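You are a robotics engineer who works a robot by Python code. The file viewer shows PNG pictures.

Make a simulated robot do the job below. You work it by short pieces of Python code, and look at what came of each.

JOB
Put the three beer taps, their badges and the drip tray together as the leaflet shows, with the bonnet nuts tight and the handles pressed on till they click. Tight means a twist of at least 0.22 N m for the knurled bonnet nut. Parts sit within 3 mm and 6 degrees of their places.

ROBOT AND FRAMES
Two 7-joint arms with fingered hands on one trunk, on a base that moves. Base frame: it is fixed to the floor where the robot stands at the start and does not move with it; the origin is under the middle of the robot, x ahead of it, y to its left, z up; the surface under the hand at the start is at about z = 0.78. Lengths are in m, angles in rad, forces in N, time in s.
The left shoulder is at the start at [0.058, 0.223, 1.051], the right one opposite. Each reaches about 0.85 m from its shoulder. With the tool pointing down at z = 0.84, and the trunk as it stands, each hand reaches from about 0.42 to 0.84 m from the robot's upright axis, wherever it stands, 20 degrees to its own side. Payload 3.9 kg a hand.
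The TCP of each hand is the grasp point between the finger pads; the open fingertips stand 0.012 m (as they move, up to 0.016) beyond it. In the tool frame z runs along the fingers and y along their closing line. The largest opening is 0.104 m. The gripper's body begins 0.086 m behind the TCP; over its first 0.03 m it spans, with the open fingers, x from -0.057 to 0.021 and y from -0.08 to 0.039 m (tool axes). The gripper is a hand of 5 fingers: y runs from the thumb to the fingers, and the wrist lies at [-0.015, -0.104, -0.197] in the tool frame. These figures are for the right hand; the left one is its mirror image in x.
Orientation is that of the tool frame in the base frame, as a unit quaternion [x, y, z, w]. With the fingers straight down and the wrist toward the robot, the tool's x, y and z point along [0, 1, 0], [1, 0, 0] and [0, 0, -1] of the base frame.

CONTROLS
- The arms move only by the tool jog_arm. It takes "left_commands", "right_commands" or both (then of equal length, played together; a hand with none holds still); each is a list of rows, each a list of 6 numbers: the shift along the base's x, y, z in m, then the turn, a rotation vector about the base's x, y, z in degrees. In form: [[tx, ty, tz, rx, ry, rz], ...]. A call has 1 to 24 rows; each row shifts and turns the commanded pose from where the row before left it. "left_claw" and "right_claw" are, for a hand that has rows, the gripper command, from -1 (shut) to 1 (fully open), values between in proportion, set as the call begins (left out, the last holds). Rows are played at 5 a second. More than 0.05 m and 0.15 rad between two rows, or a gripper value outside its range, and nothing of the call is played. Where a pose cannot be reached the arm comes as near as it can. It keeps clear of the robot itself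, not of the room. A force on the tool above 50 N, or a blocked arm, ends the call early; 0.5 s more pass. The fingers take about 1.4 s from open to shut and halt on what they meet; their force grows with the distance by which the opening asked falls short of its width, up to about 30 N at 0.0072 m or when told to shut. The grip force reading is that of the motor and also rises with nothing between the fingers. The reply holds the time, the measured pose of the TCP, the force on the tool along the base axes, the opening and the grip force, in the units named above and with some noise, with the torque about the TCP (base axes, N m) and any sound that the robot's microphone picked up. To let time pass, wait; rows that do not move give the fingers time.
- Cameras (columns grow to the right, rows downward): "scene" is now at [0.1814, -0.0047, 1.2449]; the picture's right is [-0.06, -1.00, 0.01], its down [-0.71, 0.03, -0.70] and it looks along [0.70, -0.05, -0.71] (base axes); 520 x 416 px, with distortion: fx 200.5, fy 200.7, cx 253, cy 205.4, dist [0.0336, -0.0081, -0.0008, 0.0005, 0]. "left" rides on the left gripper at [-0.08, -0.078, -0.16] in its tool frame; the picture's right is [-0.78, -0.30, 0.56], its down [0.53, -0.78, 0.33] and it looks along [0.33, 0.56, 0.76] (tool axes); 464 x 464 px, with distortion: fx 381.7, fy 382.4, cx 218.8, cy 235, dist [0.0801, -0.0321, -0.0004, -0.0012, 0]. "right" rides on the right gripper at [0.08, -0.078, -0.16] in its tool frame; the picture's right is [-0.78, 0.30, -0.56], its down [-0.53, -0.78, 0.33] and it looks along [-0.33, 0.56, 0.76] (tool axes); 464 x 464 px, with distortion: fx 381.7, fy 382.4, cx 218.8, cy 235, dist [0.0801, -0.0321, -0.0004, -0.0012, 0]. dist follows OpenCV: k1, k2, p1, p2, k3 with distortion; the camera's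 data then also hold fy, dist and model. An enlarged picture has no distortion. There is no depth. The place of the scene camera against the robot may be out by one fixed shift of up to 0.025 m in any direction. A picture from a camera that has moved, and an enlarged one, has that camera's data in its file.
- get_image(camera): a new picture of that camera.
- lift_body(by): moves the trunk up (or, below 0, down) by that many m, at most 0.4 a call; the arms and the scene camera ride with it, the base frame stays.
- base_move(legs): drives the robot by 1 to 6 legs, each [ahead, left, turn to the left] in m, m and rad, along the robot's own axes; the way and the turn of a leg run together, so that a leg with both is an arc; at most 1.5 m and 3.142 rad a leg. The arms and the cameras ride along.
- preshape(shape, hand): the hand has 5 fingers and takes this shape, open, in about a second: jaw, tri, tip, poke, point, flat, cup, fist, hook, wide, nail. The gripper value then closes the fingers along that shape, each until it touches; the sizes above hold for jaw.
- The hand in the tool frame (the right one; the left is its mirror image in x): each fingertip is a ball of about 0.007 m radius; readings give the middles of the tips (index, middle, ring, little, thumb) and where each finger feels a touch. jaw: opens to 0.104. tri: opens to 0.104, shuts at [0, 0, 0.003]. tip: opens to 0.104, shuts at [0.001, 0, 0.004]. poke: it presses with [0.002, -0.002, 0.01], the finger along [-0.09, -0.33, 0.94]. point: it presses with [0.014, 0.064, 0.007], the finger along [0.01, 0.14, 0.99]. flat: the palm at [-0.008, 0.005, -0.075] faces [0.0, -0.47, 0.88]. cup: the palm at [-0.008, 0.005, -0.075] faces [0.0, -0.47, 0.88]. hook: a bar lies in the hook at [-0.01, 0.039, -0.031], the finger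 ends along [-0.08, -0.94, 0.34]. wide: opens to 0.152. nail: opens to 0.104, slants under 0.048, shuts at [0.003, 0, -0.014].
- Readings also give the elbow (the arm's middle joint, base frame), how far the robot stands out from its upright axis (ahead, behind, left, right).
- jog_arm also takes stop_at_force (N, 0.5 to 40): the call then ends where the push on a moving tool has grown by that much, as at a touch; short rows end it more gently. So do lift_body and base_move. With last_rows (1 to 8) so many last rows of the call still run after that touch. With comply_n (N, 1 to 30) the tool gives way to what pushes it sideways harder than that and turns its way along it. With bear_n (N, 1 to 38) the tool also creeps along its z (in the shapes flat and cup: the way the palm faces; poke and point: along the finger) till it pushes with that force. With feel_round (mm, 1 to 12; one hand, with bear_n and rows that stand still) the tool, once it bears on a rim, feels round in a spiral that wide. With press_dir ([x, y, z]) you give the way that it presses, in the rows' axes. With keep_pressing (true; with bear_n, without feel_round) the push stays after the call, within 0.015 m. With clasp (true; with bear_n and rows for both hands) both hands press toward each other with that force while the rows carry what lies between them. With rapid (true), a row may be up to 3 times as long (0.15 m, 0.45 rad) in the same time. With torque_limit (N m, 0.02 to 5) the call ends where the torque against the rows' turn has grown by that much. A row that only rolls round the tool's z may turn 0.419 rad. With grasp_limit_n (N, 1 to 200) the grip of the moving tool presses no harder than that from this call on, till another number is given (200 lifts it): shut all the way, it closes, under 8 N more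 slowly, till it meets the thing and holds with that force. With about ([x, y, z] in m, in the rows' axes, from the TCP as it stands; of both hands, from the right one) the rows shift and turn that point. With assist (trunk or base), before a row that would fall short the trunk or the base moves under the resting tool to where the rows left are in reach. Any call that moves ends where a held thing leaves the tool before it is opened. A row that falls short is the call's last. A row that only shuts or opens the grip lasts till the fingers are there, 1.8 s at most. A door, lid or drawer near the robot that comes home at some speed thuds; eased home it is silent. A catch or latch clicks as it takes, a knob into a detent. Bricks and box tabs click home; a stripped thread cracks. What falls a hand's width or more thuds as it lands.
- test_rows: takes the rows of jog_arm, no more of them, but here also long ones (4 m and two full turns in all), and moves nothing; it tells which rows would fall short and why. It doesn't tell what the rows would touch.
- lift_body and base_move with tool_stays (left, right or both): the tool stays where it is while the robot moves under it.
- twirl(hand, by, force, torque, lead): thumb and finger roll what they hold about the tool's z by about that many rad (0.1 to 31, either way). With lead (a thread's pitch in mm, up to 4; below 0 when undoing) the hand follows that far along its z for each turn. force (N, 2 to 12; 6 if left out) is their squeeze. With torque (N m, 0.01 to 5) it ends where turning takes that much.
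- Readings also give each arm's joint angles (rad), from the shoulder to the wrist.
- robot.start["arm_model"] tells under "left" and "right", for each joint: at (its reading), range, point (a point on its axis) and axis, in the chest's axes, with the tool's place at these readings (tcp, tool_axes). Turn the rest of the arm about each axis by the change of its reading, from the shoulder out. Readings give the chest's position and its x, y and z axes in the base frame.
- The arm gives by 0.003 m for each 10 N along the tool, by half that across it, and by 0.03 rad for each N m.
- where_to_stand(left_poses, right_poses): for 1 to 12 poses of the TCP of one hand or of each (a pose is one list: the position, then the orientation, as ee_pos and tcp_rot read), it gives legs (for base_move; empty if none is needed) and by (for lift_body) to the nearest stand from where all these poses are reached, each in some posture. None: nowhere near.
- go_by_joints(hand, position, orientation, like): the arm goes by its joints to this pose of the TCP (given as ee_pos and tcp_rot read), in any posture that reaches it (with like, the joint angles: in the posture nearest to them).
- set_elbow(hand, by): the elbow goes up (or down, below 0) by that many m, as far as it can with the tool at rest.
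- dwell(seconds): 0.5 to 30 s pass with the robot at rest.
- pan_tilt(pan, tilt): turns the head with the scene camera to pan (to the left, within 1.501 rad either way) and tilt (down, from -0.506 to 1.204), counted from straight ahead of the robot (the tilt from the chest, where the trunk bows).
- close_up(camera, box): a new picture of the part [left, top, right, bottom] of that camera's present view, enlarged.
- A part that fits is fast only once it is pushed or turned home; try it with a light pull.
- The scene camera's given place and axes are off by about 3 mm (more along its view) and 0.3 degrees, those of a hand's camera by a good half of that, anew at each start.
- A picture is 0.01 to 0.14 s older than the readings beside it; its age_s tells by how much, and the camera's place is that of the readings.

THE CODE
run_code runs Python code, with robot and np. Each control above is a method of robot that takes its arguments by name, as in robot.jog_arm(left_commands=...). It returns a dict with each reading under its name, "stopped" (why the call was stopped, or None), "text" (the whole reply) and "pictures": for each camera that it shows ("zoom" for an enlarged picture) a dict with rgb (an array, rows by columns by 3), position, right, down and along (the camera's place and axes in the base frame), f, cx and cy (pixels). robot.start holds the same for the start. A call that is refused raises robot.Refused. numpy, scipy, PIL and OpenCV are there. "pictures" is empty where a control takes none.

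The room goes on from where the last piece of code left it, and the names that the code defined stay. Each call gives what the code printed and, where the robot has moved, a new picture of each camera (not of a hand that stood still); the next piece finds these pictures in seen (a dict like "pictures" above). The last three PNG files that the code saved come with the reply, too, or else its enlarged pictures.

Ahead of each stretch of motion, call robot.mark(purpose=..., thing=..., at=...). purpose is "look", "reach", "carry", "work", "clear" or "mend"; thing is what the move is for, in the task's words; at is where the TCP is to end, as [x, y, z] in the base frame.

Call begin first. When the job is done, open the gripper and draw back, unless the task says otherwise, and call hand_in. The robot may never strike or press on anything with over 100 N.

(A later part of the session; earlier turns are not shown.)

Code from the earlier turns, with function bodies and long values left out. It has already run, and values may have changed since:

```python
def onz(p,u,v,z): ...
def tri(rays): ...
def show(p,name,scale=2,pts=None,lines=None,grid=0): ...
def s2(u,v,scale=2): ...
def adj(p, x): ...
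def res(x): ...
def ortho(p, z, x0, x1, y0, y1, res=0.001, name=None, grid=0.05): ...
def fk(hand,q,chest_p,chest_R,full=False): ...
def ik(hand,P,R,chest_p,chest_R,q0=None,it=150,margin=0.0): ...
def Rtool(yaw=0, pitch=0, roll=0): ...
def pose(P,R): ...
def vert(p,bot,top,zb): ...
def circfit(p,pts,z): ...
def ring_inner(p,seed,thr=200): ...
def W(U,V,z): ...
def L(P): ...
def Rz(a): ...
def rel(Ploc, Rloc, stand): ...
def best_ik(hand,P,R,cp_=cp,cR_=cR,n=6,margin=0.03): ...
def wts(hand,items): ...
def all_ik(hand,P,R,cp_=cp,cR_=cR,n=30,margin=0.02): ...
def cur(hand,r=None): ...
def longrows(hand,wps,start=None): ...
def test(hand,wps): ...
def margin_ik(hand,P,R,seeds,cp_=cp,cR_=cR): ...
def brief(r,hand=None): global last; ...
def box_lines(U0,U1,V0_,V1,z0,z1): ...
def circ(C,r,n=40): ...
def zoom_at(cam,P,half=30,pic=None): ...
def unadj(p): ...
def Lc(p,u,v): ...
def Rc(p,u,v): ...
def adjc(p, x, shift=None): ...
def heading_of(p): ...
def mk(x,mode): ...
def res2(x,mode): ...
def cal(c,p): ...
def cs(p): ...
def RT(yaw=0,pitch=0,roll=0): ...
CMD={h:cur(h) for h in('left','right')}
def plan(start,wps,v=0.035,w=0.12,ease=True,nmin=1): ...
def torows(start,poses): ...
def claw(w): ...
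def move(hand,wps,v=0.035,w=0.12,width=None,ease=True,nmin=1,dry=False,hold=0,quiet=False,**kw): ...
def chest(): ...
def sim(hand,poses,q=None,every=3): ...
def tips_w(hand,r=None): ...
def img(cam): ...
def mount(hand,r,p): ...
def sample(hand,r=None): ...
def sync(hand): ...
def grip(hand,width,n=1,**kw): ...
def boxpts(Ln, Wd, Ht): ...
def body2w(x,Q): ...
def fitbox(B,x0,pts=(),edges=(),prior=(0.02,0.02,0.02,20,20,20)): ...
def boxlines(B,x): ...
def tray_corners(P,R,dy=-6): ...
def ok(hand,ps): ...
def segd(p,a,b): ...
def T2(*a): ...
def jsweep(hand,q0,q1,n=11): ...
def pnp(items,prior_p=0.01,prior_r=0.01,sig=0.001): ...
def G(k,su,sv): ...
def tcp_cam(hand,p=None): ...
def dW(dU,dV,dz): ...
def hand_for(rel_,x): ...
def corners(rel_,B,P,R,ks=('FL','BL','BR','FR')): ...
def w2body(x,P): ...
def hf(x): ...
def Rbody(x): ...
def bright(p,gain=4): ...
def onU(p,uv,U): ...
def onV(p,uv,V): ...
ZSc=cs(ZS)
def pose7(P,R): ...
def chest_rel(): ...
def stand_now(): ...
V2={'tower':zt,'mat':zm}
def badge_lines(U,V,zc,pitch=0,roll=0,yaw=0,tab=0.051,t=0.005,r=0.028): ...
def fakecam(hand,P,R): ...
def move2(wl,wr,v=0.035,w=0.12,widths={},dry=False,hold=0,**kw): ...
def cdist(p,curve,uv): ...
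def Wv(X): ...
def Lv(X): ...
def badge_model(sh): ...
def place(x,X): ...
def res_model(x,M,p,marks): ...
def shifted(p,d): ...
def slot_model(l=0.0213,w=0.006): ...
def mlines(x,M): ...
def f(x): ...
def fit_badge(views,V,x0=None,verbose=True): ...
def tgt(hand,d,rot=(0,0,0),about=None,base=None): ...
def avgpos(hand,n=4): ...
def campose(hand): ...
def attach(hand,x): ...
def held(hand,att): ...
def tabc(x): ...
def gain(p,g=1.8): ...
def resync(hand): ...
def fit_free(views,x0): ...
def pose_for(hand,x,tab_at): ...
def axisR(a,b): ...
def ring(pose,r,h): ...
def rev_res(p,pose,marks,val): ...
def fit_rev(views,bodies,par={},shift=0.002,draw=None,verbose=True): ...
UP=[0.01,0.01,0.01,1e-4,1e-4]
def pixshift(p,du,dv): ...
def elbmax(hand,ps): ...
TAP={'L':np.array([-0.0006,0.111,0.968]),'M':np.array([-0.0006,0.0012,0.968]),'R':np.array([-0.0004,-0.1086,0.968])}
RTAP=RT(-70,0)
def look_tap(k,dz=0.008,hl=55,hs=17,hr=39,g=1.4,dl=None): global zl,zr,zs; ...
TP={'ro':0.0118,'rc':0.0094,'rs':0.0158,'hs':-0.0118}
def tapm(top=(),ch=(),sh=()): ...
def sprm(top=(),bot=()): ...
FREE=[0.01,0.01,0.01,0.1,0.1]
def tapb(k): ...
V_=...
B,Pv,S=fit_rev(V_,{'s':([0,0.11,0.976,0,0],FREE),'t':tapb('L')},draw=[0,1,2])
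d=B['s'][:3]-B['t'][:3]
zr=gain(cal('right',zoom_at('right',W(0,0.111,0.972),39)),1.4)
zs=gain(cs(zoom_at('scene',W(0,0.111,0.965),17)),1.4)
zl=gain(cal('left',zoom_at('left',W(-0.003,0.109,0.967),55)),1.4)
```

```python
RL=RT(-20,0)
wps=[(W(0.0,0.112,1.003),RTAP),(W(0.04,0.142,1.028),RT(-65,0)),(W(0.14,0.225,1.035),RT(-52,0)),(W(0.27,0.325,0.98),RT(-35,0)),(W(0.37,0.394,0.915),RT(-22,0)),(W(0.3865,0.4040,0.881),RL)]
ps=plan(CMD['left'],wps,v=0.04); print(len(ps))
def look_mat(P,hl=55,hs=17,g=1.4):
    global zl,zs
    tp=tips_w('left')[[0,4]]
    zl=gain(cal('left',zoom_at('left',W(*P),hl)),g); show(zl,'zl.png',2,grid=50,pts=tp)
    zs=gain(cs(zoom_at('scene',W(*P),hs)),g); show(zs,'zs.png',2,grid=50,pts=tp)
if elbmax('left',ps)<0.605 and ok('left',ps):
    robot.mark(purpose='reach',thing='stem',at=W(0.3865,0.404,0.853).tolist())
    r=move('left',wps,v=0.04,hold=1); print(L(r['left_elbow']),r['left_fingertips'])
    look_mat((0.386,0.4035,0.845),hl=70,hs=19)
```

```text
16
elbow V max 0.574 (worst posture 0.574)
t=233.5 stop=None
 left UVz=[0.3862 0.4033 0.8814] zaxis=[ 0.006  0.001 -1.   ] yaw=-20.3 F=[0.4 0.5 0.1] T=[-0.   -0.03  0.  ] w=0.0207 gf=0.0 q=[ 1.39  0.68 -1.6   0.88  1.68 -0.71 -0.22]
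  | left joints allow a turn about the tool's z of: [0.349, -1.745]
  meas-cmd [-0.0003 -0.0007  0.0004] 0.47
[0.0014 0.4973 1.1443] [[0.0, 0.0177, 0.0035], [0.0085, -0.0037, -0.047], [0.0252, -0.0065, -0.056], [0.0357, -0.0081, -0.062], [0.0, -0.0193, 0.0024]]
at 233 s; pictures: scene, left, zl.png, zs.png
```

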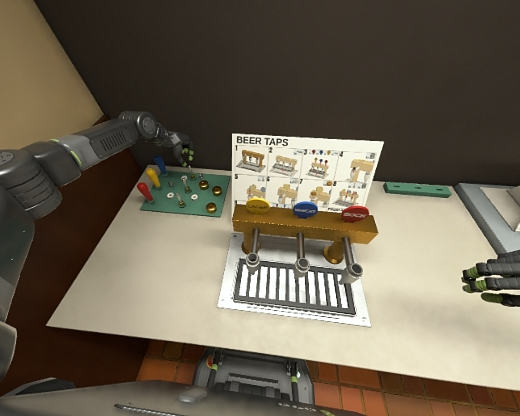

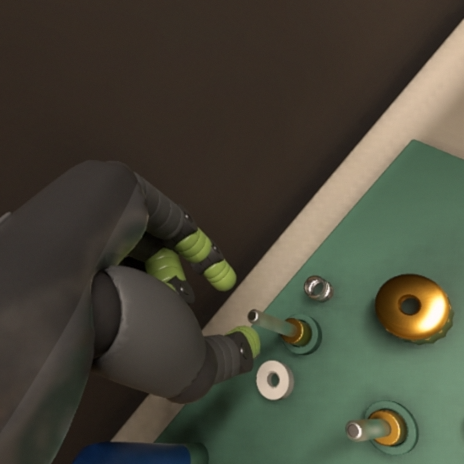

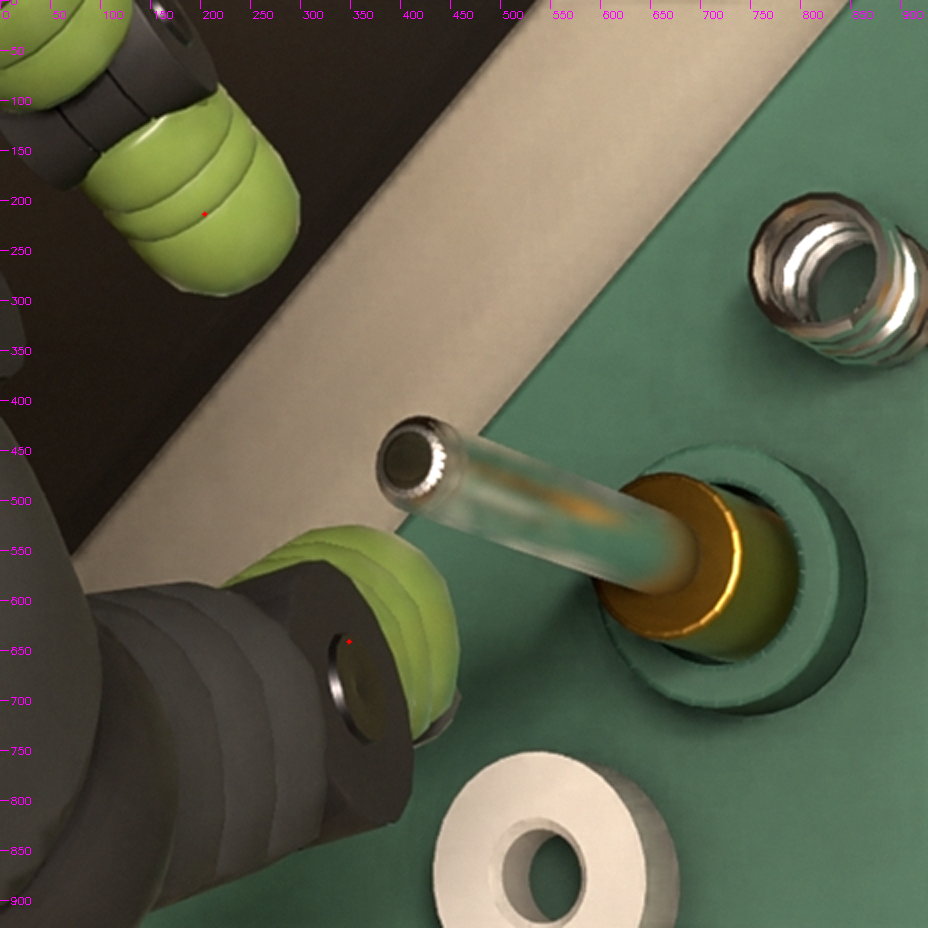

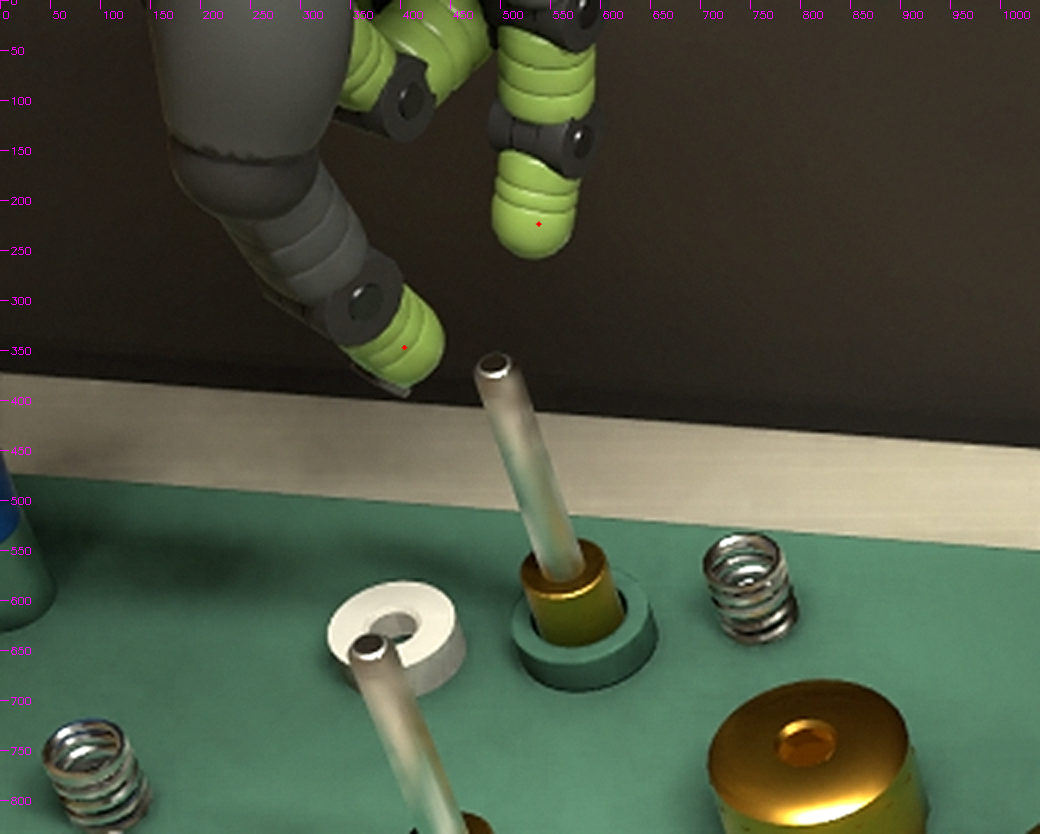

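```python
B,Pv,S=fit_rev([(pixshift(zl,8,-6),{'s':[('p',0,(407,458)),('c','rp','hp',[(670,473),(741,555),(665,640),(600,590)]),('s','rr',[(480,438),(620,492),(440,522),(590,575)])],
                                     'c':[('c','rc',0,[(433,870),(465,785),(535,751),(610,775),(647,870)]),('c','rch',0,[(492,878),(543,817),(590,870)]),('c','rc','hc',[(679,880),(655,800)]),('c','rh','hc',[(528,880),(555,836)])],
                                     'b':[('c',0.0074,0.0157,[(749,270),(770,215),(825,192),(870,215),(790,330)])]}),
                (pixshift(zs,-3,-5),{'s':[('p',0,(494,362)),('c','rp','hp',[(521,570),(565,600),(606,565),(575,540)]),('s','rr',[(485,420),(530,565),(524,385),(578,535)])],
                                     'c':[('c','rc',0,[(328,632),(350,597),(405,581),(445,592),(458,620),(420,665)]),('c','rc','hc',[(466,648),(425,693)])],
                                     'b':[('c',0.0074,0.0157,[(702,568),(745,532),(786,560),(715,543)]),('c',0.0074,0.0007,[(755,643),(798,610)])]})],
               {'s':([0.386,0.4035,0.858,0,0],[.01,.01,.01,.02,.02]),'c':([0.3785,0.4376,0.797,0,0],UP),'b':([0.394,0.372,0.789,0,0],UP)},
               {'rp':(0.0075,0.01),'hp':(-0.05,0.01),'rr':(0.0035,.01),'rc':(.012,.01),'hc':(-.008,.01),'rch':(.005,.01),'rh':(.004,.01)},shift=0.0003,draw=[0])
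tp=Lv(tips_w('left')[[0,4]]); print(tp.mean(0),L(CMD['left'][0]),L(tcp_cam('left')[0]))
```

```text
s [0.385  0.4038 0.8595] lean deg [ 0.1 -0.3]
c [0.3779 0.4382 0.7967] lean deg [-0. -0.]
b [0.3945 0.3733 0.7893] lean deg [-0. -0.]
{'rp': 0.0078, 'hp': -0.051, 'rr': 0.004, 'rc': 0.0121, 'hc': -0.0068, 'rch': 0.0055, 'rh': 0.0045} shifts [-0.0002 -0.0002 -0.0003] rms 2.03
[0.3855 0.4036 0.8784] [0.3865 0.404  0.881 ] [0.3857 0.4043 0.8813]
at 233 s; pictures: f0.png
```

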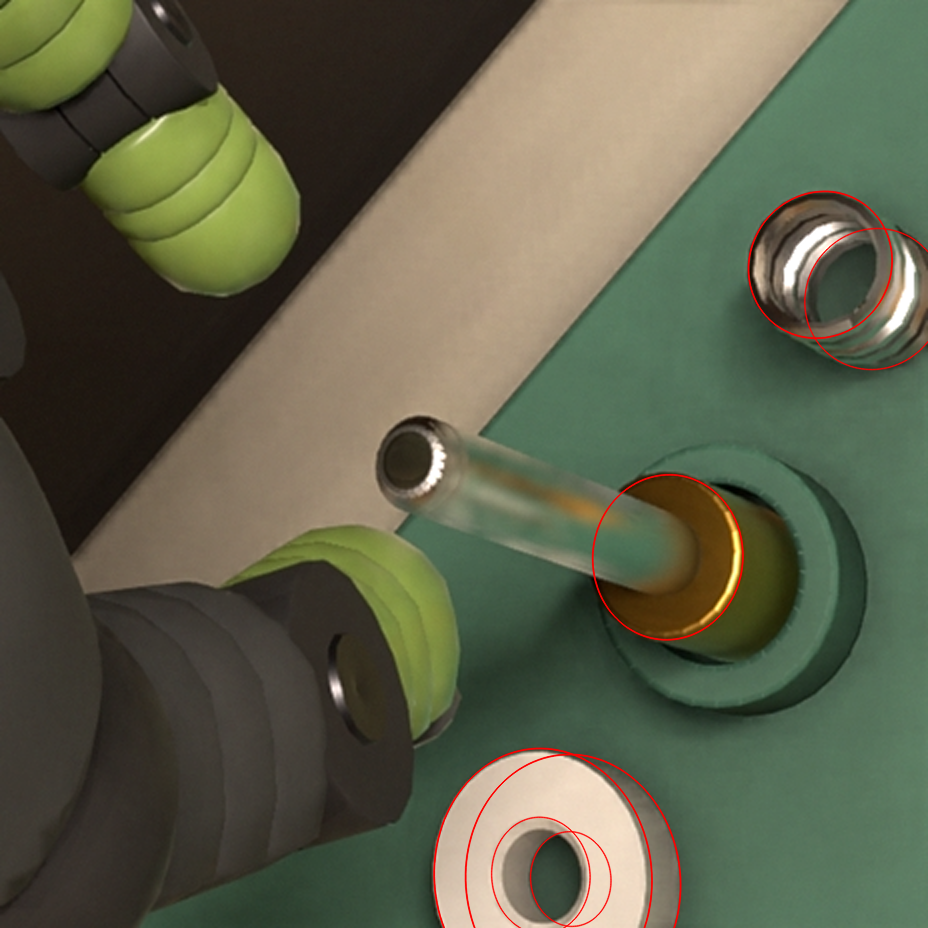

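```python
r=move('left',[tgt('left',(-0.0004,0.0002,-0.0275))],v=0.007,stop_at_force=3)
if not r['stopped']:
    r=grip('left',0.0,n=5,grasp_limit_n=5); print(r['left_fingertips'])
    if r['left_gripper_force']>3 and r['left_gripper_width']>0.002:
        robot.mark(purpose='carry',thing='stem',at=W(0,0.11,1.004).tolist())
        r=move('left',[tgt('left',(0,0,0.03))],v=0.008); print(r['left_fingertips'])
look_mat(L(cur('left')[0])-[0,0,0.028],hl=60,hs=17)
```

```text
t=235.2 stop=None
 left UVz=[0.3856 0.4044 0.8524] zaxis=[ 0.006  0.001 -1.   ] yaw=-20.3 F=[0.3 0.3 0.2] T=[ 0.03 -0.01  0.01] w=0.0207 gf=0.0 q=[ 1.34  0.64 -1.61  0.82  1.72 -0.66 -0.28]
  | left joints allow a turn about the tool's z of: [0.349, 0.0]
  meas-cmd [-0.0005  0.0002 -0.0011] 0.47
t=237.3 stop=None
 left UVz=[0.3856 0.4045 0.8525] zaxis=[ 0.006  0.001 -1.   ] yaw=-20.3 F=[0.1 0.2 0. ] T=[-0.   -0.03  0.  ] w=0.0031 gf=5.4 q=[ 1.34  0.64 -1.61  0.82  1.72 -0.66 -0.28]
  | left_mean force: [0.09, 0.08, 0.01]
  | left_touch: [[-0.0024, 0.0031, 0.0042], -, -, -, [-0.0014, -0.0054, 0.0028]]
  | right_mean force: [-0.07, -0.22, -0.18]
  | left joints allow a turn about the tool's z of: [0.349, 0.0]
[[-0.0011, 0.0086, 0.0041], [0.0093, -0.0038, -0.0556], [0.0248, -0.0056, -0.0642], [0.0375, -0.006, -0.0692], [-0.0002, -0.0108, 0.0033]]
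t=238.9 stop=None
 left UVz=[0.3857 0.4039 0.8842] zaxis=[ 0.006  0.001 -1.   ] yaw=-20.3 F=[ 0.4  0.1 -0.1] T=[-0.03 -0.01  0.02] w=0.0031 gf=5.3 q=[ 1.4   0.68 -1.61  0.88  1.69 -0.7  -0.22]
  | left_touch: [[-0.002, 0.0028, 0.0042], -, -, -, [-0.0012, -0.0047, 0.0038]]
  | left joints allow a turn about the tool's z of: [0.349, -1.745]
  meas-cmd [-0.0004 -0.0003  0.0007] 0.47
[[-0.0011, 0.0086, 0.0041], [0.0085, -0.0023, -0.0573], [0.0248, -0.0056, -0.0642], [0.0375, -0.006, -0.0692], [-0.0002, -0.0108, 0.0033]]
at 239 s; pictures: scene, left, zl.png, zs.png
```

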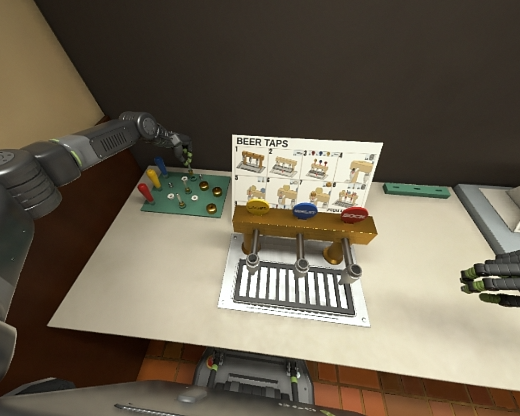

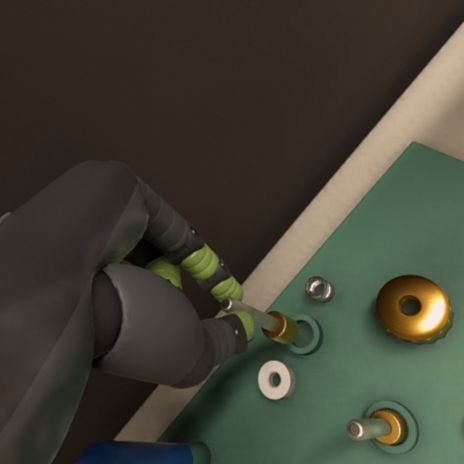

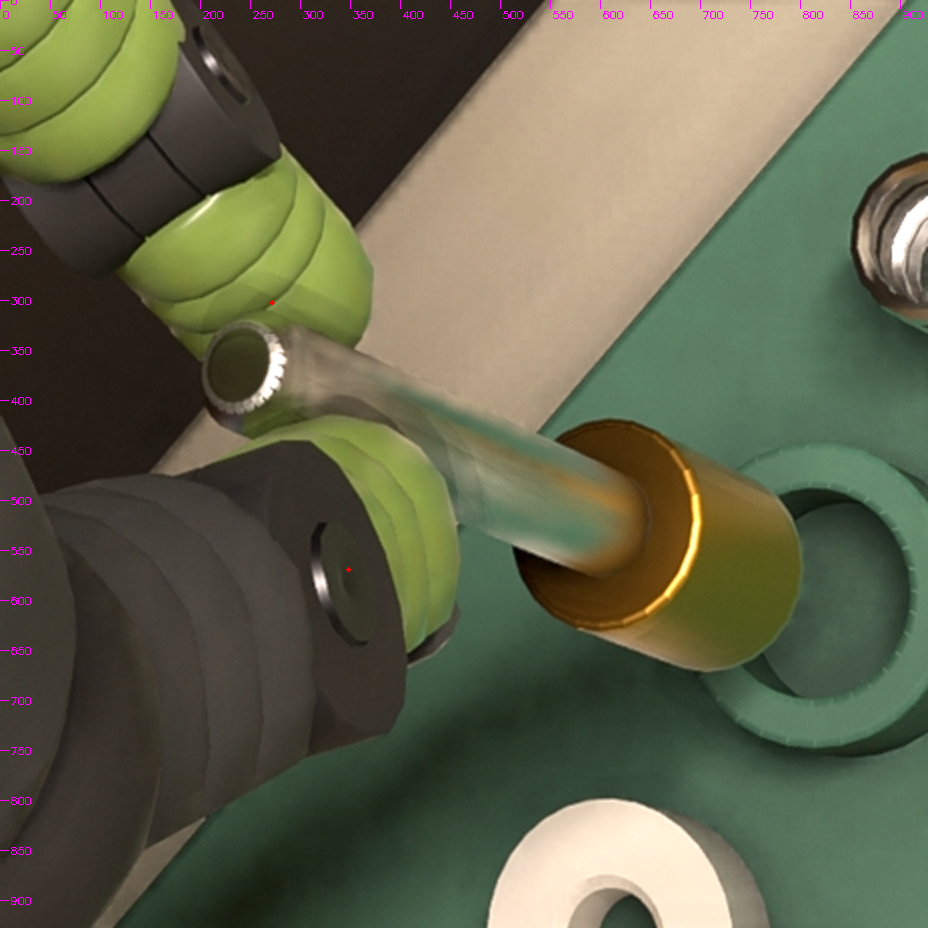

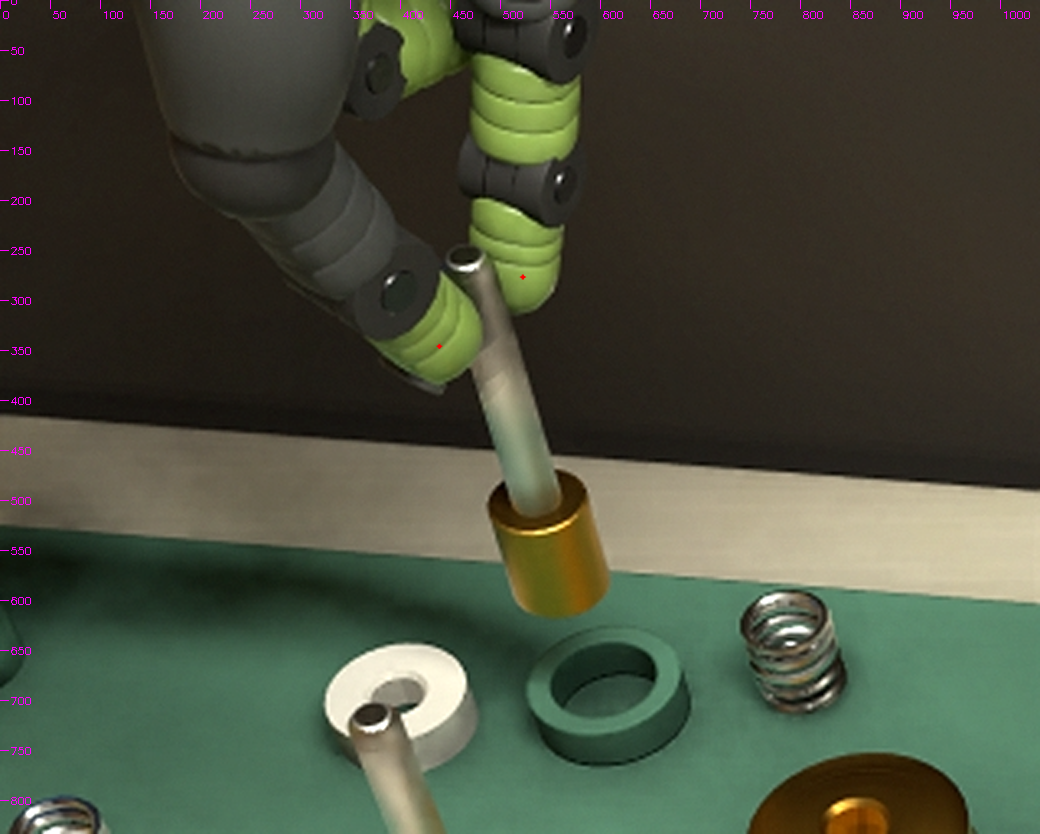

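```python
wps=[(W(0.37,0.38,0.94),RT(-24,0)),(W(0.27,0.30,1.01),RT(-38,0)),(W(0.14,0.22,1.064),RT(-53,0)),(W(0.04,0.14,1.068),RT(-66,0)),(W(0.0,0.110,1.053),RTAP),(W(-0.001,0.109,1.039),RTAP)]
ps=plan(CMD['left'],wps,v=0.035); print(len(ps))
if elbmax('left',ps)<0.605 and ok('left',ps):
    r=move('left',wps,v=0.035,hold=1); print(L(r['left_elbow']),r['left_fingertips'])
    look_tap('L',dz=0.022,hl=55,hs=19,hr=48,dl=0.025)
```

```text
18
elbow V max 0.569 (worst posture 0.569)
t=243.6 stop=None
 left UVz=[0.0001 0.1091 1.039 ] zaxis=[-0.002 -0.    -1.   ] yaw=-70.4 F=[ 0.1 -0.6 -0.4] T=[-0.04  0.02  0.  ] w=0.0031 gf=5.3 q=[ 1.78  0.75 -1.6   2.41  1.42 -0.95  0.53]
  | left_touch: [[-0.0025, 0.0035, 0.0036], -, -, -, [-0.0009, -0.0042, 0.0031]]
  | left joints allow a turn about the tool's z of: [3.665, -0.349]
  meas-cmd [0.0011 0.0001 0.    ] 0.38
[-0.0172  0.518   1.2427] [[-0.0011, 0.0086, 0.0041], [0.0085, -0.0023, -0.0573], [0.0248, -0.0056, -0.0642], [0.0375, -0.006, -0.0692], [0.0001, -0.0103, 0.0033]]
at 244 s; pictures: scene, left, zl.png, zs.png, zr.png
```

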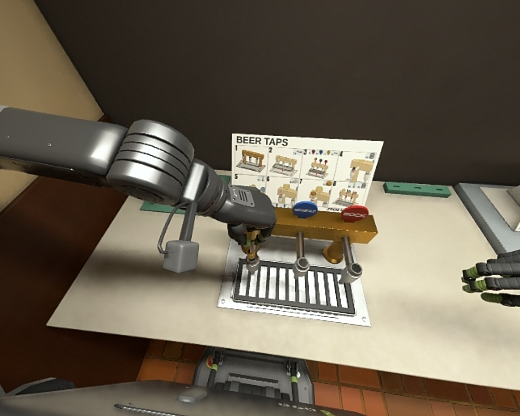

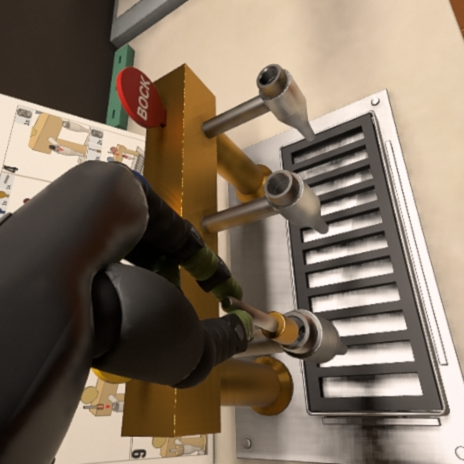

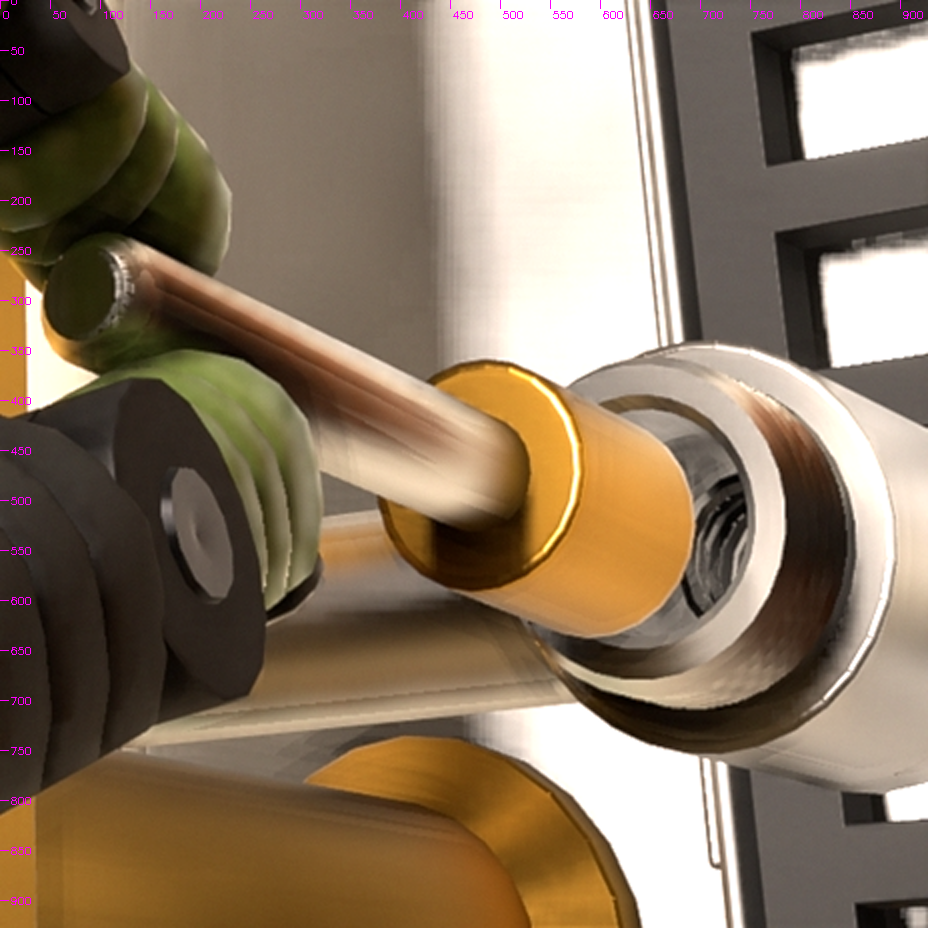

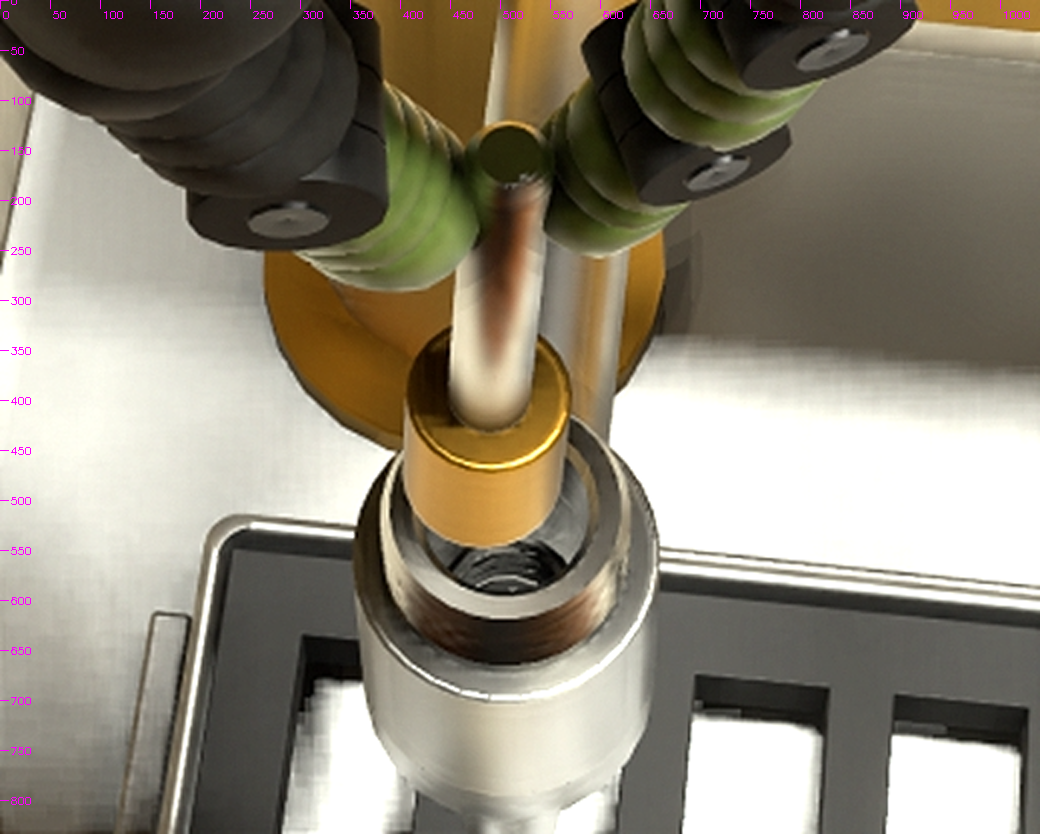

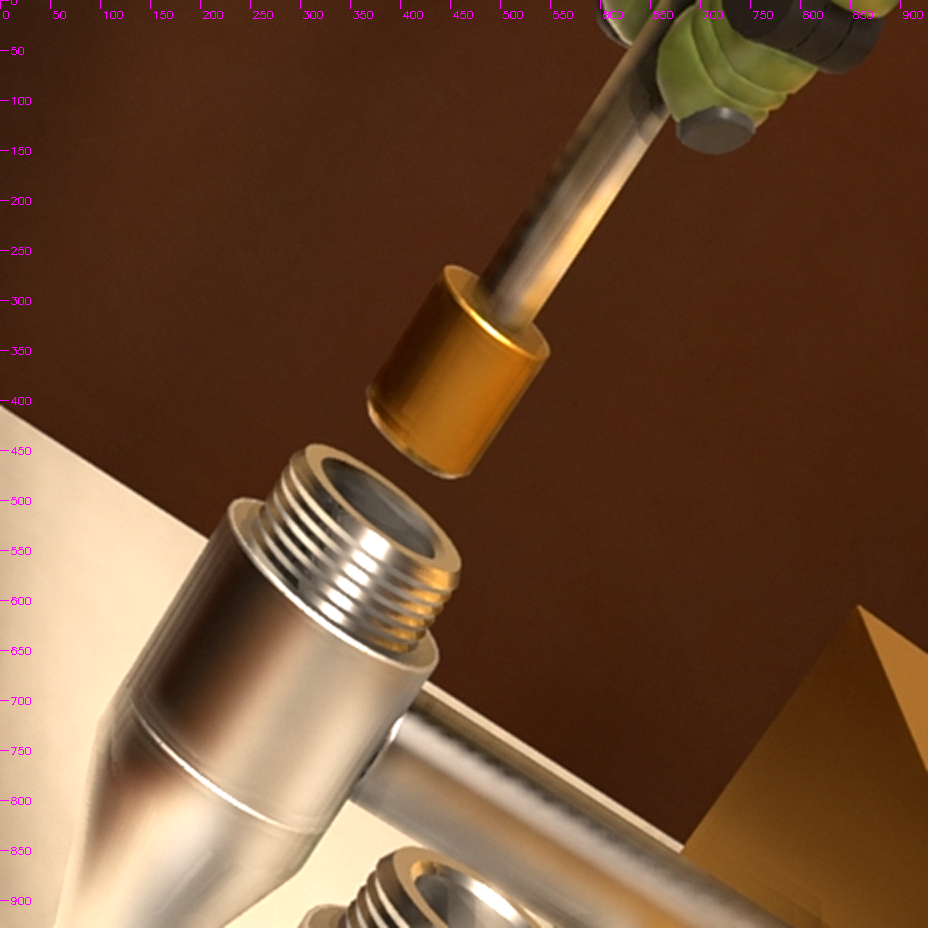

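```python
def stemm(tip=None,ptop=(),pbot=(),rod=(),psil=()):
    m=[]
    if tip: m.append(('p',0.070,tip))
    if ptop: m.append(('c',0.0077,0.0187,list(ptop)))
    if pbot: m.append(('c',0.0077,0.0012,list(pbot)))
    if rod: m.append(('s',0.004,list(rod)))
    if psil: m.append(('s',0.0078,list(psil)))
    return m
V_=[(zl,{'s':stemm((83,292),[(490,360),(560,400),(583,470),(550,555),(475,590),(405,560),(380,505)],[(694,525),(675,460),(660,605),(595,637)],[(200,275),(400,372),(330,475),(440,521)]),
         't':tapm([(785,520),(760,430),(700,372),(650,361),(590,373),(760,610),(700,668),(640,680)],[(755,520),(730,440),(690,405),(650,395),(730,595),(680,642)],[(895,530),(860,420),(780,358),(710,342),(860,670),(780,738),(710,753)])}),
    (zs,{'s':stemm((510,153),[(406,395),(430,450),(488,472),(550,445),(572,395),(545,340),(440,335)],[(487,546),(430,522),(550,515)]),
         't':tapm([(392,510),(425,590),(505,618),(590,580),(622,505),(600,440)],[(415,520),(505,595),(598,505)],[(354,540),(505,702),(660,550)])}),
    (zr,{'s':stemm(None,[(445,270),(453,265),(549,350),(535,362),(480,322)],[(367,400),(375,420),(420,462),(455,478),(470,470)],[(620,62),(490,262),(665,120),(545,308)]),
         't':tapm([(315,444),(380,470),(430,515),(461,562)],[(325,460),(435,555),(385,488)],[(228,515),(245,498),(438,655),(420,670),(320,620)])})]
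B,Pv,S=fit_rev(V_,{'s':([0,0.11,0.976,0,0],FREE),'t':tapb('L')},draw=[2])
d=B['s'][:3]-B['t'][:3]; print('offset mm',d*1000)
```

```text
s [-0.0027  0.112   0.9776] lean deg [-0.2 -2.6]
t [-0.002   0.11    0.9688] lean deg [ 0. -0.]
{} shifts [-0.0016 -0.0022 -0.0002 -0.0002  0.0134  0.0011] rms 2.32
offset mm [-0.6544  2.0263  8.7575]
at 244 s; pictures: f2.png
```

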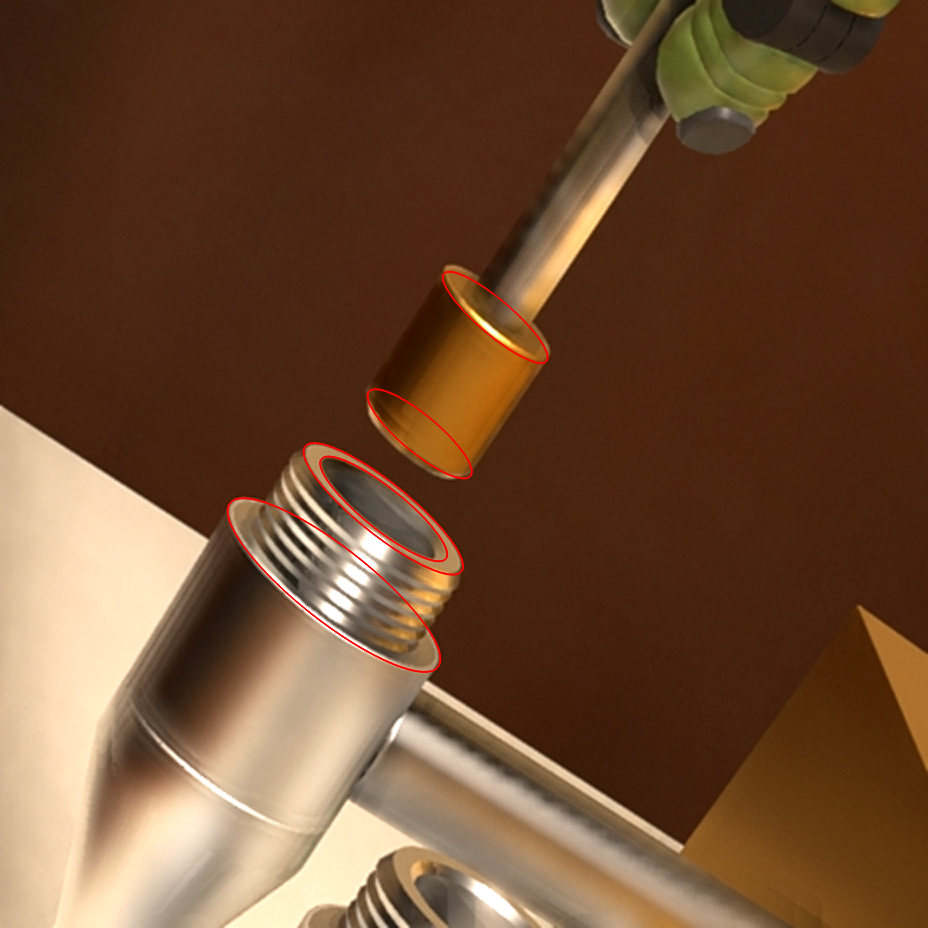

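```python
def align(hand,Bp,dd,dz,frac=1.0):
    """pose that rights a held round part (fit Bp, hand-camera frame), removes the offset dd and lowers by dz"""
    ab=Bp[:3]-L(tcp_cam(hand)[0]); rot=np.degrees([Bp[4],-Bp[3],0])*frac
    return tgt(hand,(-dd[0],-dd[1],dz),rot,about=ab)
z0_=avgpos('left',1)
p1=align('left',B['s'],d,-0.005); p2=(p1[0]+[0,0,-0.038],p1[1])
r=move('left',[p1],v=0.003,w=0.02,ease=False,quiet=True)
r=move('left',[p2],v=0.004,stop_at_force=2.5)
print((avgpos('left',1)-z0_)*1000)
look_tap('L',dz=0.015,hl=55,hs=19,hr=48,dl=0.015)
```

```text
t=247.1 stop=stopped in row 10 (left hand): the force on the tool changed by as much as was asked; the commanded pose now lies on the row's line, as far along as the tool got
 left UVz=[0.0002 0.1093 1.0058] zaxis=[-0.003 -0.049 -0.999] yaw=-70.2 F=[-0.9 -0.5 -0.5] T=[0.   0.01 0.  ] w=0.0041 gf=4.3 q=[ 1.67  0.79 -1.65  2.43  1.27 -0.89  0.55]
  | left_touch: [[-0.0027, 0.0032, 0.0039], -, -, -, [-0.0017, -0.0048, 0.0027]]
  | left joints allow a turn about the tool's z of: [3.665, -0.175]
  | stopped in row 10 (left hand): the force on the tool changed by as much as was asked; the commanded pose now lies on the row's line, as far along as the tool got
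  meas-cmd [0. 0. 0.] 0.0
[ -0.7224   1.0002 -32.0223]
at 247 s; pictures: scene, left, zl.png, zs.png, zr.png
```

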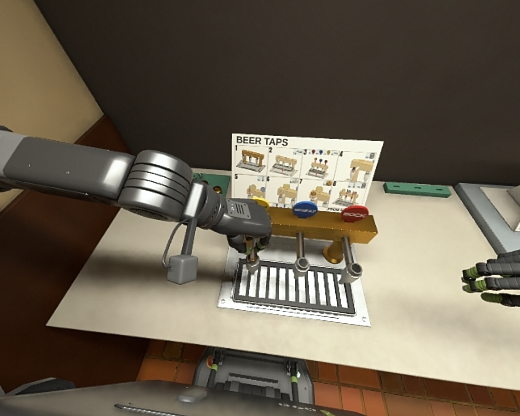

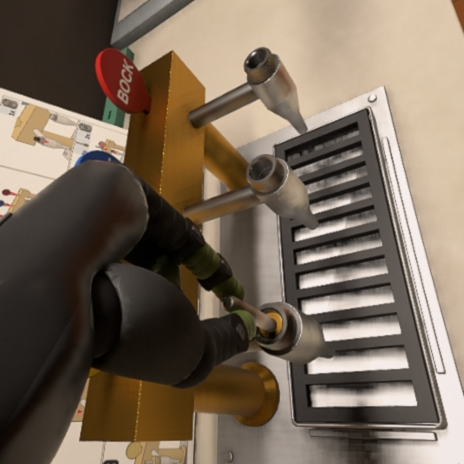

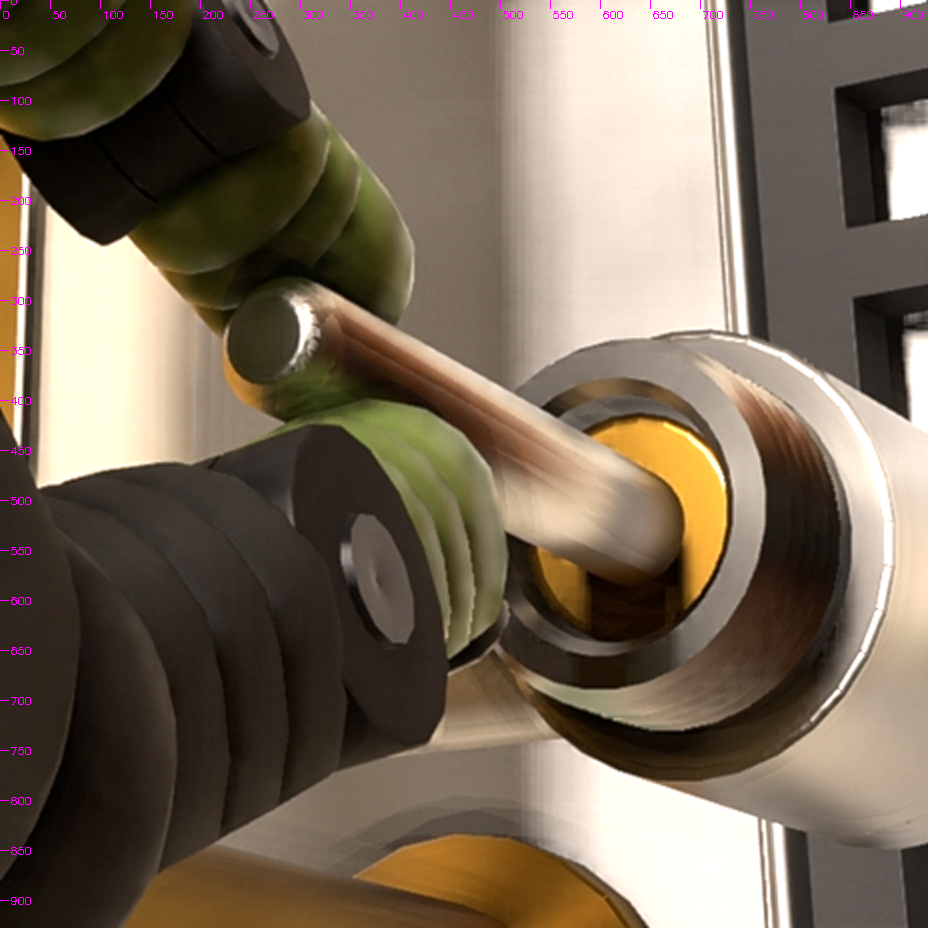

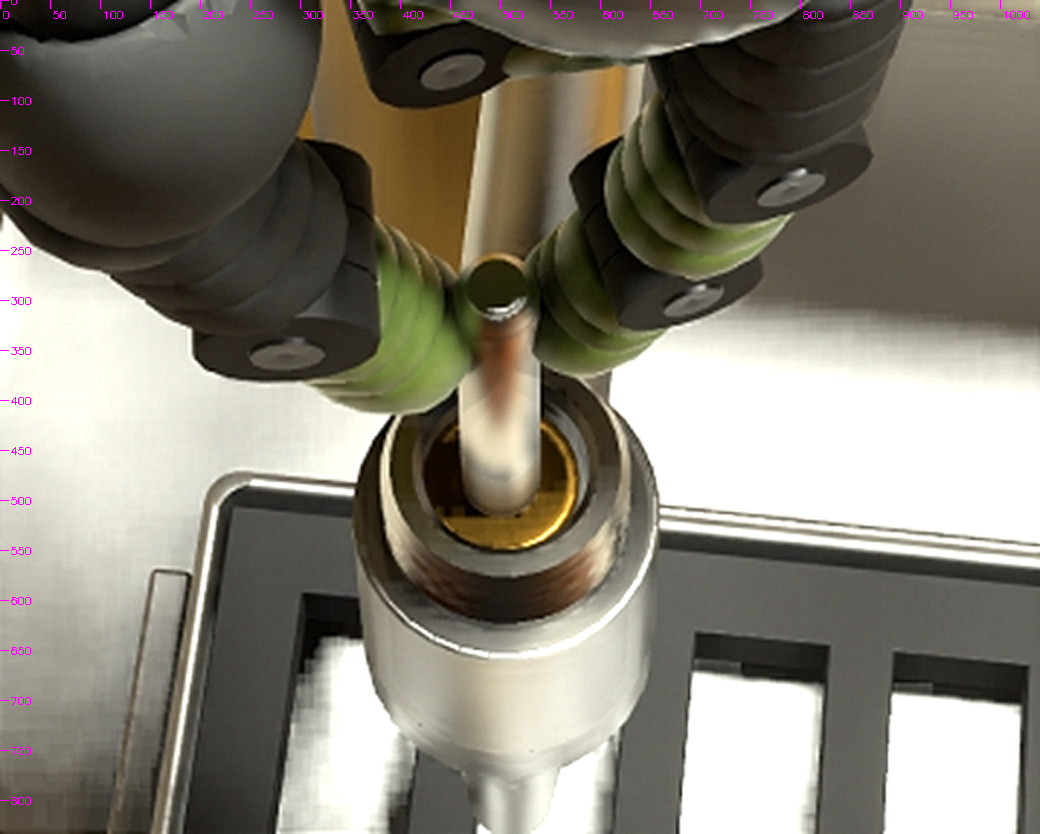

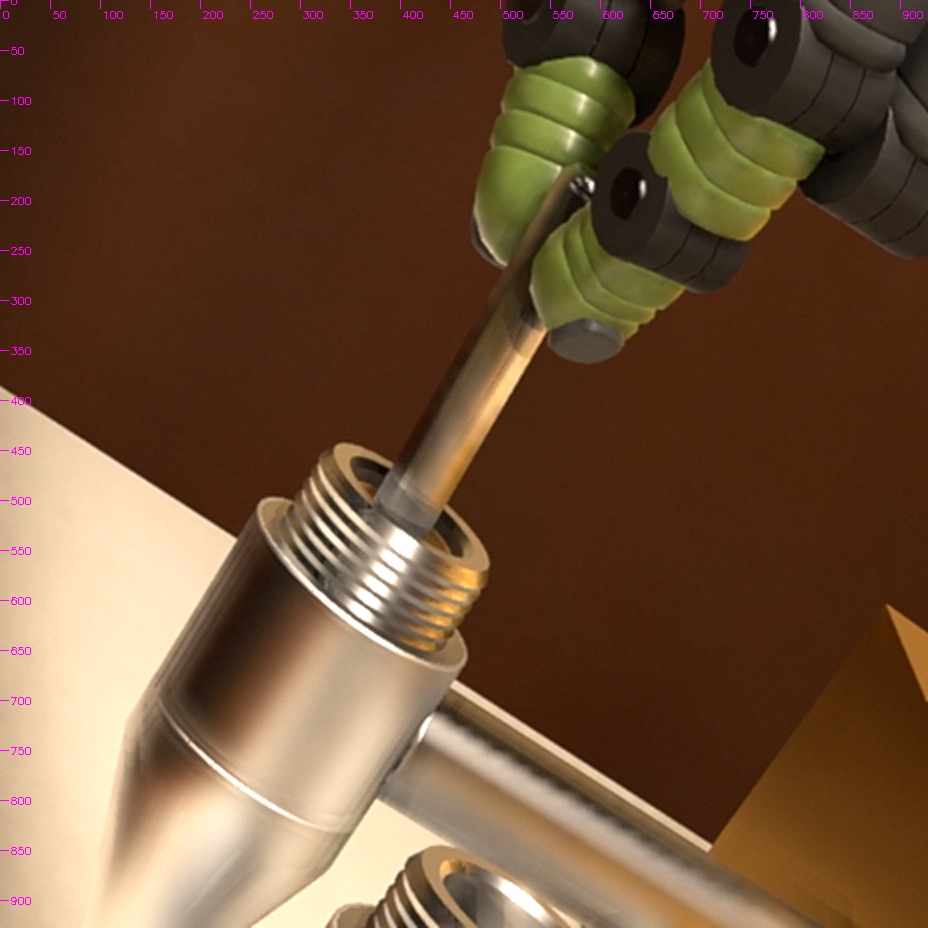

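```python
m1=V2['matL']; m2=V2['mat']
for n,a,b in (('S1',(306,294),(497,224)),('S2',(365,437),(432,339)),('S3',(429,600),(357,468))):
    print(n,T2((m1,a),(m2,b)),np.round(L(onz(m1,*s2(*a),0.8595)),4),np.round(L(onz(m2,*s2(*b),0.8595)),4))
show(ZSc,'zs.png',2,grid=50); 
B,Pv,S=fit_rev([(m2,{'b':[('c','r1',0,[(82,240),(115,211),(162,222),(125,252)]),('c','r2','h2',[(70,248),(110,265),(175,232)]),('c','r3','h3',[(222,385),(265,365),(245,381)])],'y':[('c','r3','h3',[(135,510),(187,485),(160,505)])]}),
                (ZSc,{'b':[('c','r1',0,[(162,165),(190,144),(232,150),(205,172)]),('c','r2','h2',[(151,182),(190,192),(243,160)]),('c','r3','h3',[(303,295),(342,268),(325,288)])],'y':[('c','r1',0,[(57,303),(90,277),(133,284),(100,310)]),('c','r2','h2',[(44,322),(90,333),(147,295)]),('c','r3','h3',[(222,432),(266,402),(248,424)])]}),
                (m1,{'b':[('c','r1',0,[(45,412),(62,391),(78,410),(60,433)]),('c','r3','h3',[(168,466),(179,447),(175,428)])],'y':[('c','r3','h3',[(215,605),(226,585),(222,566)])]})],
               {'b':([0.383,0.52,0.89,0,0],UP),'y':([0.316,0.52,0.89,0,0],UP)},{'r1':(.011,.01),'r2':(.016,.01),'h2':(-.007,.01),'r3':(.011,.01),'h3':(-.085,.02)},shift=0.002,draw=[0,1])
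```

```text
S1 (array([0.3832, 0.403 , 0.861 ]), array([0.0005, 0.0005])) [0.3838 0.404  0.8595] [0.3856 0.404  0.8595]
S2 (array([0.3138, 0.4027, 0.8605]), array([0.0001, 0.0001])) [0.3142 0.4031 0.8595] [0.3152 0.4035 0.8595]
S3 (array([0.2436, 0.4023, 0.8615]), array([0.0005, 0.0005])) [0.244  0.4035 0.8595] [0.2461 0.4037 0.8595]
b [0.3853 0.5177 0.8851] lean deg [ 0. -0.]
y [0.3149 0.5164 0.8866] lean deg [ 0. -0.]
{'r1': 0.0114, 'r2': 0.016, 'h2': -0.003, 'r3': 0.0125, 'h3': -0.0727} shifts [-0.001   0.0011 -0.0022  0.0011 -0.0034  0.0002] rms 2.65
at 247 s; pictures: zs.png, f0.png, f1.png
```

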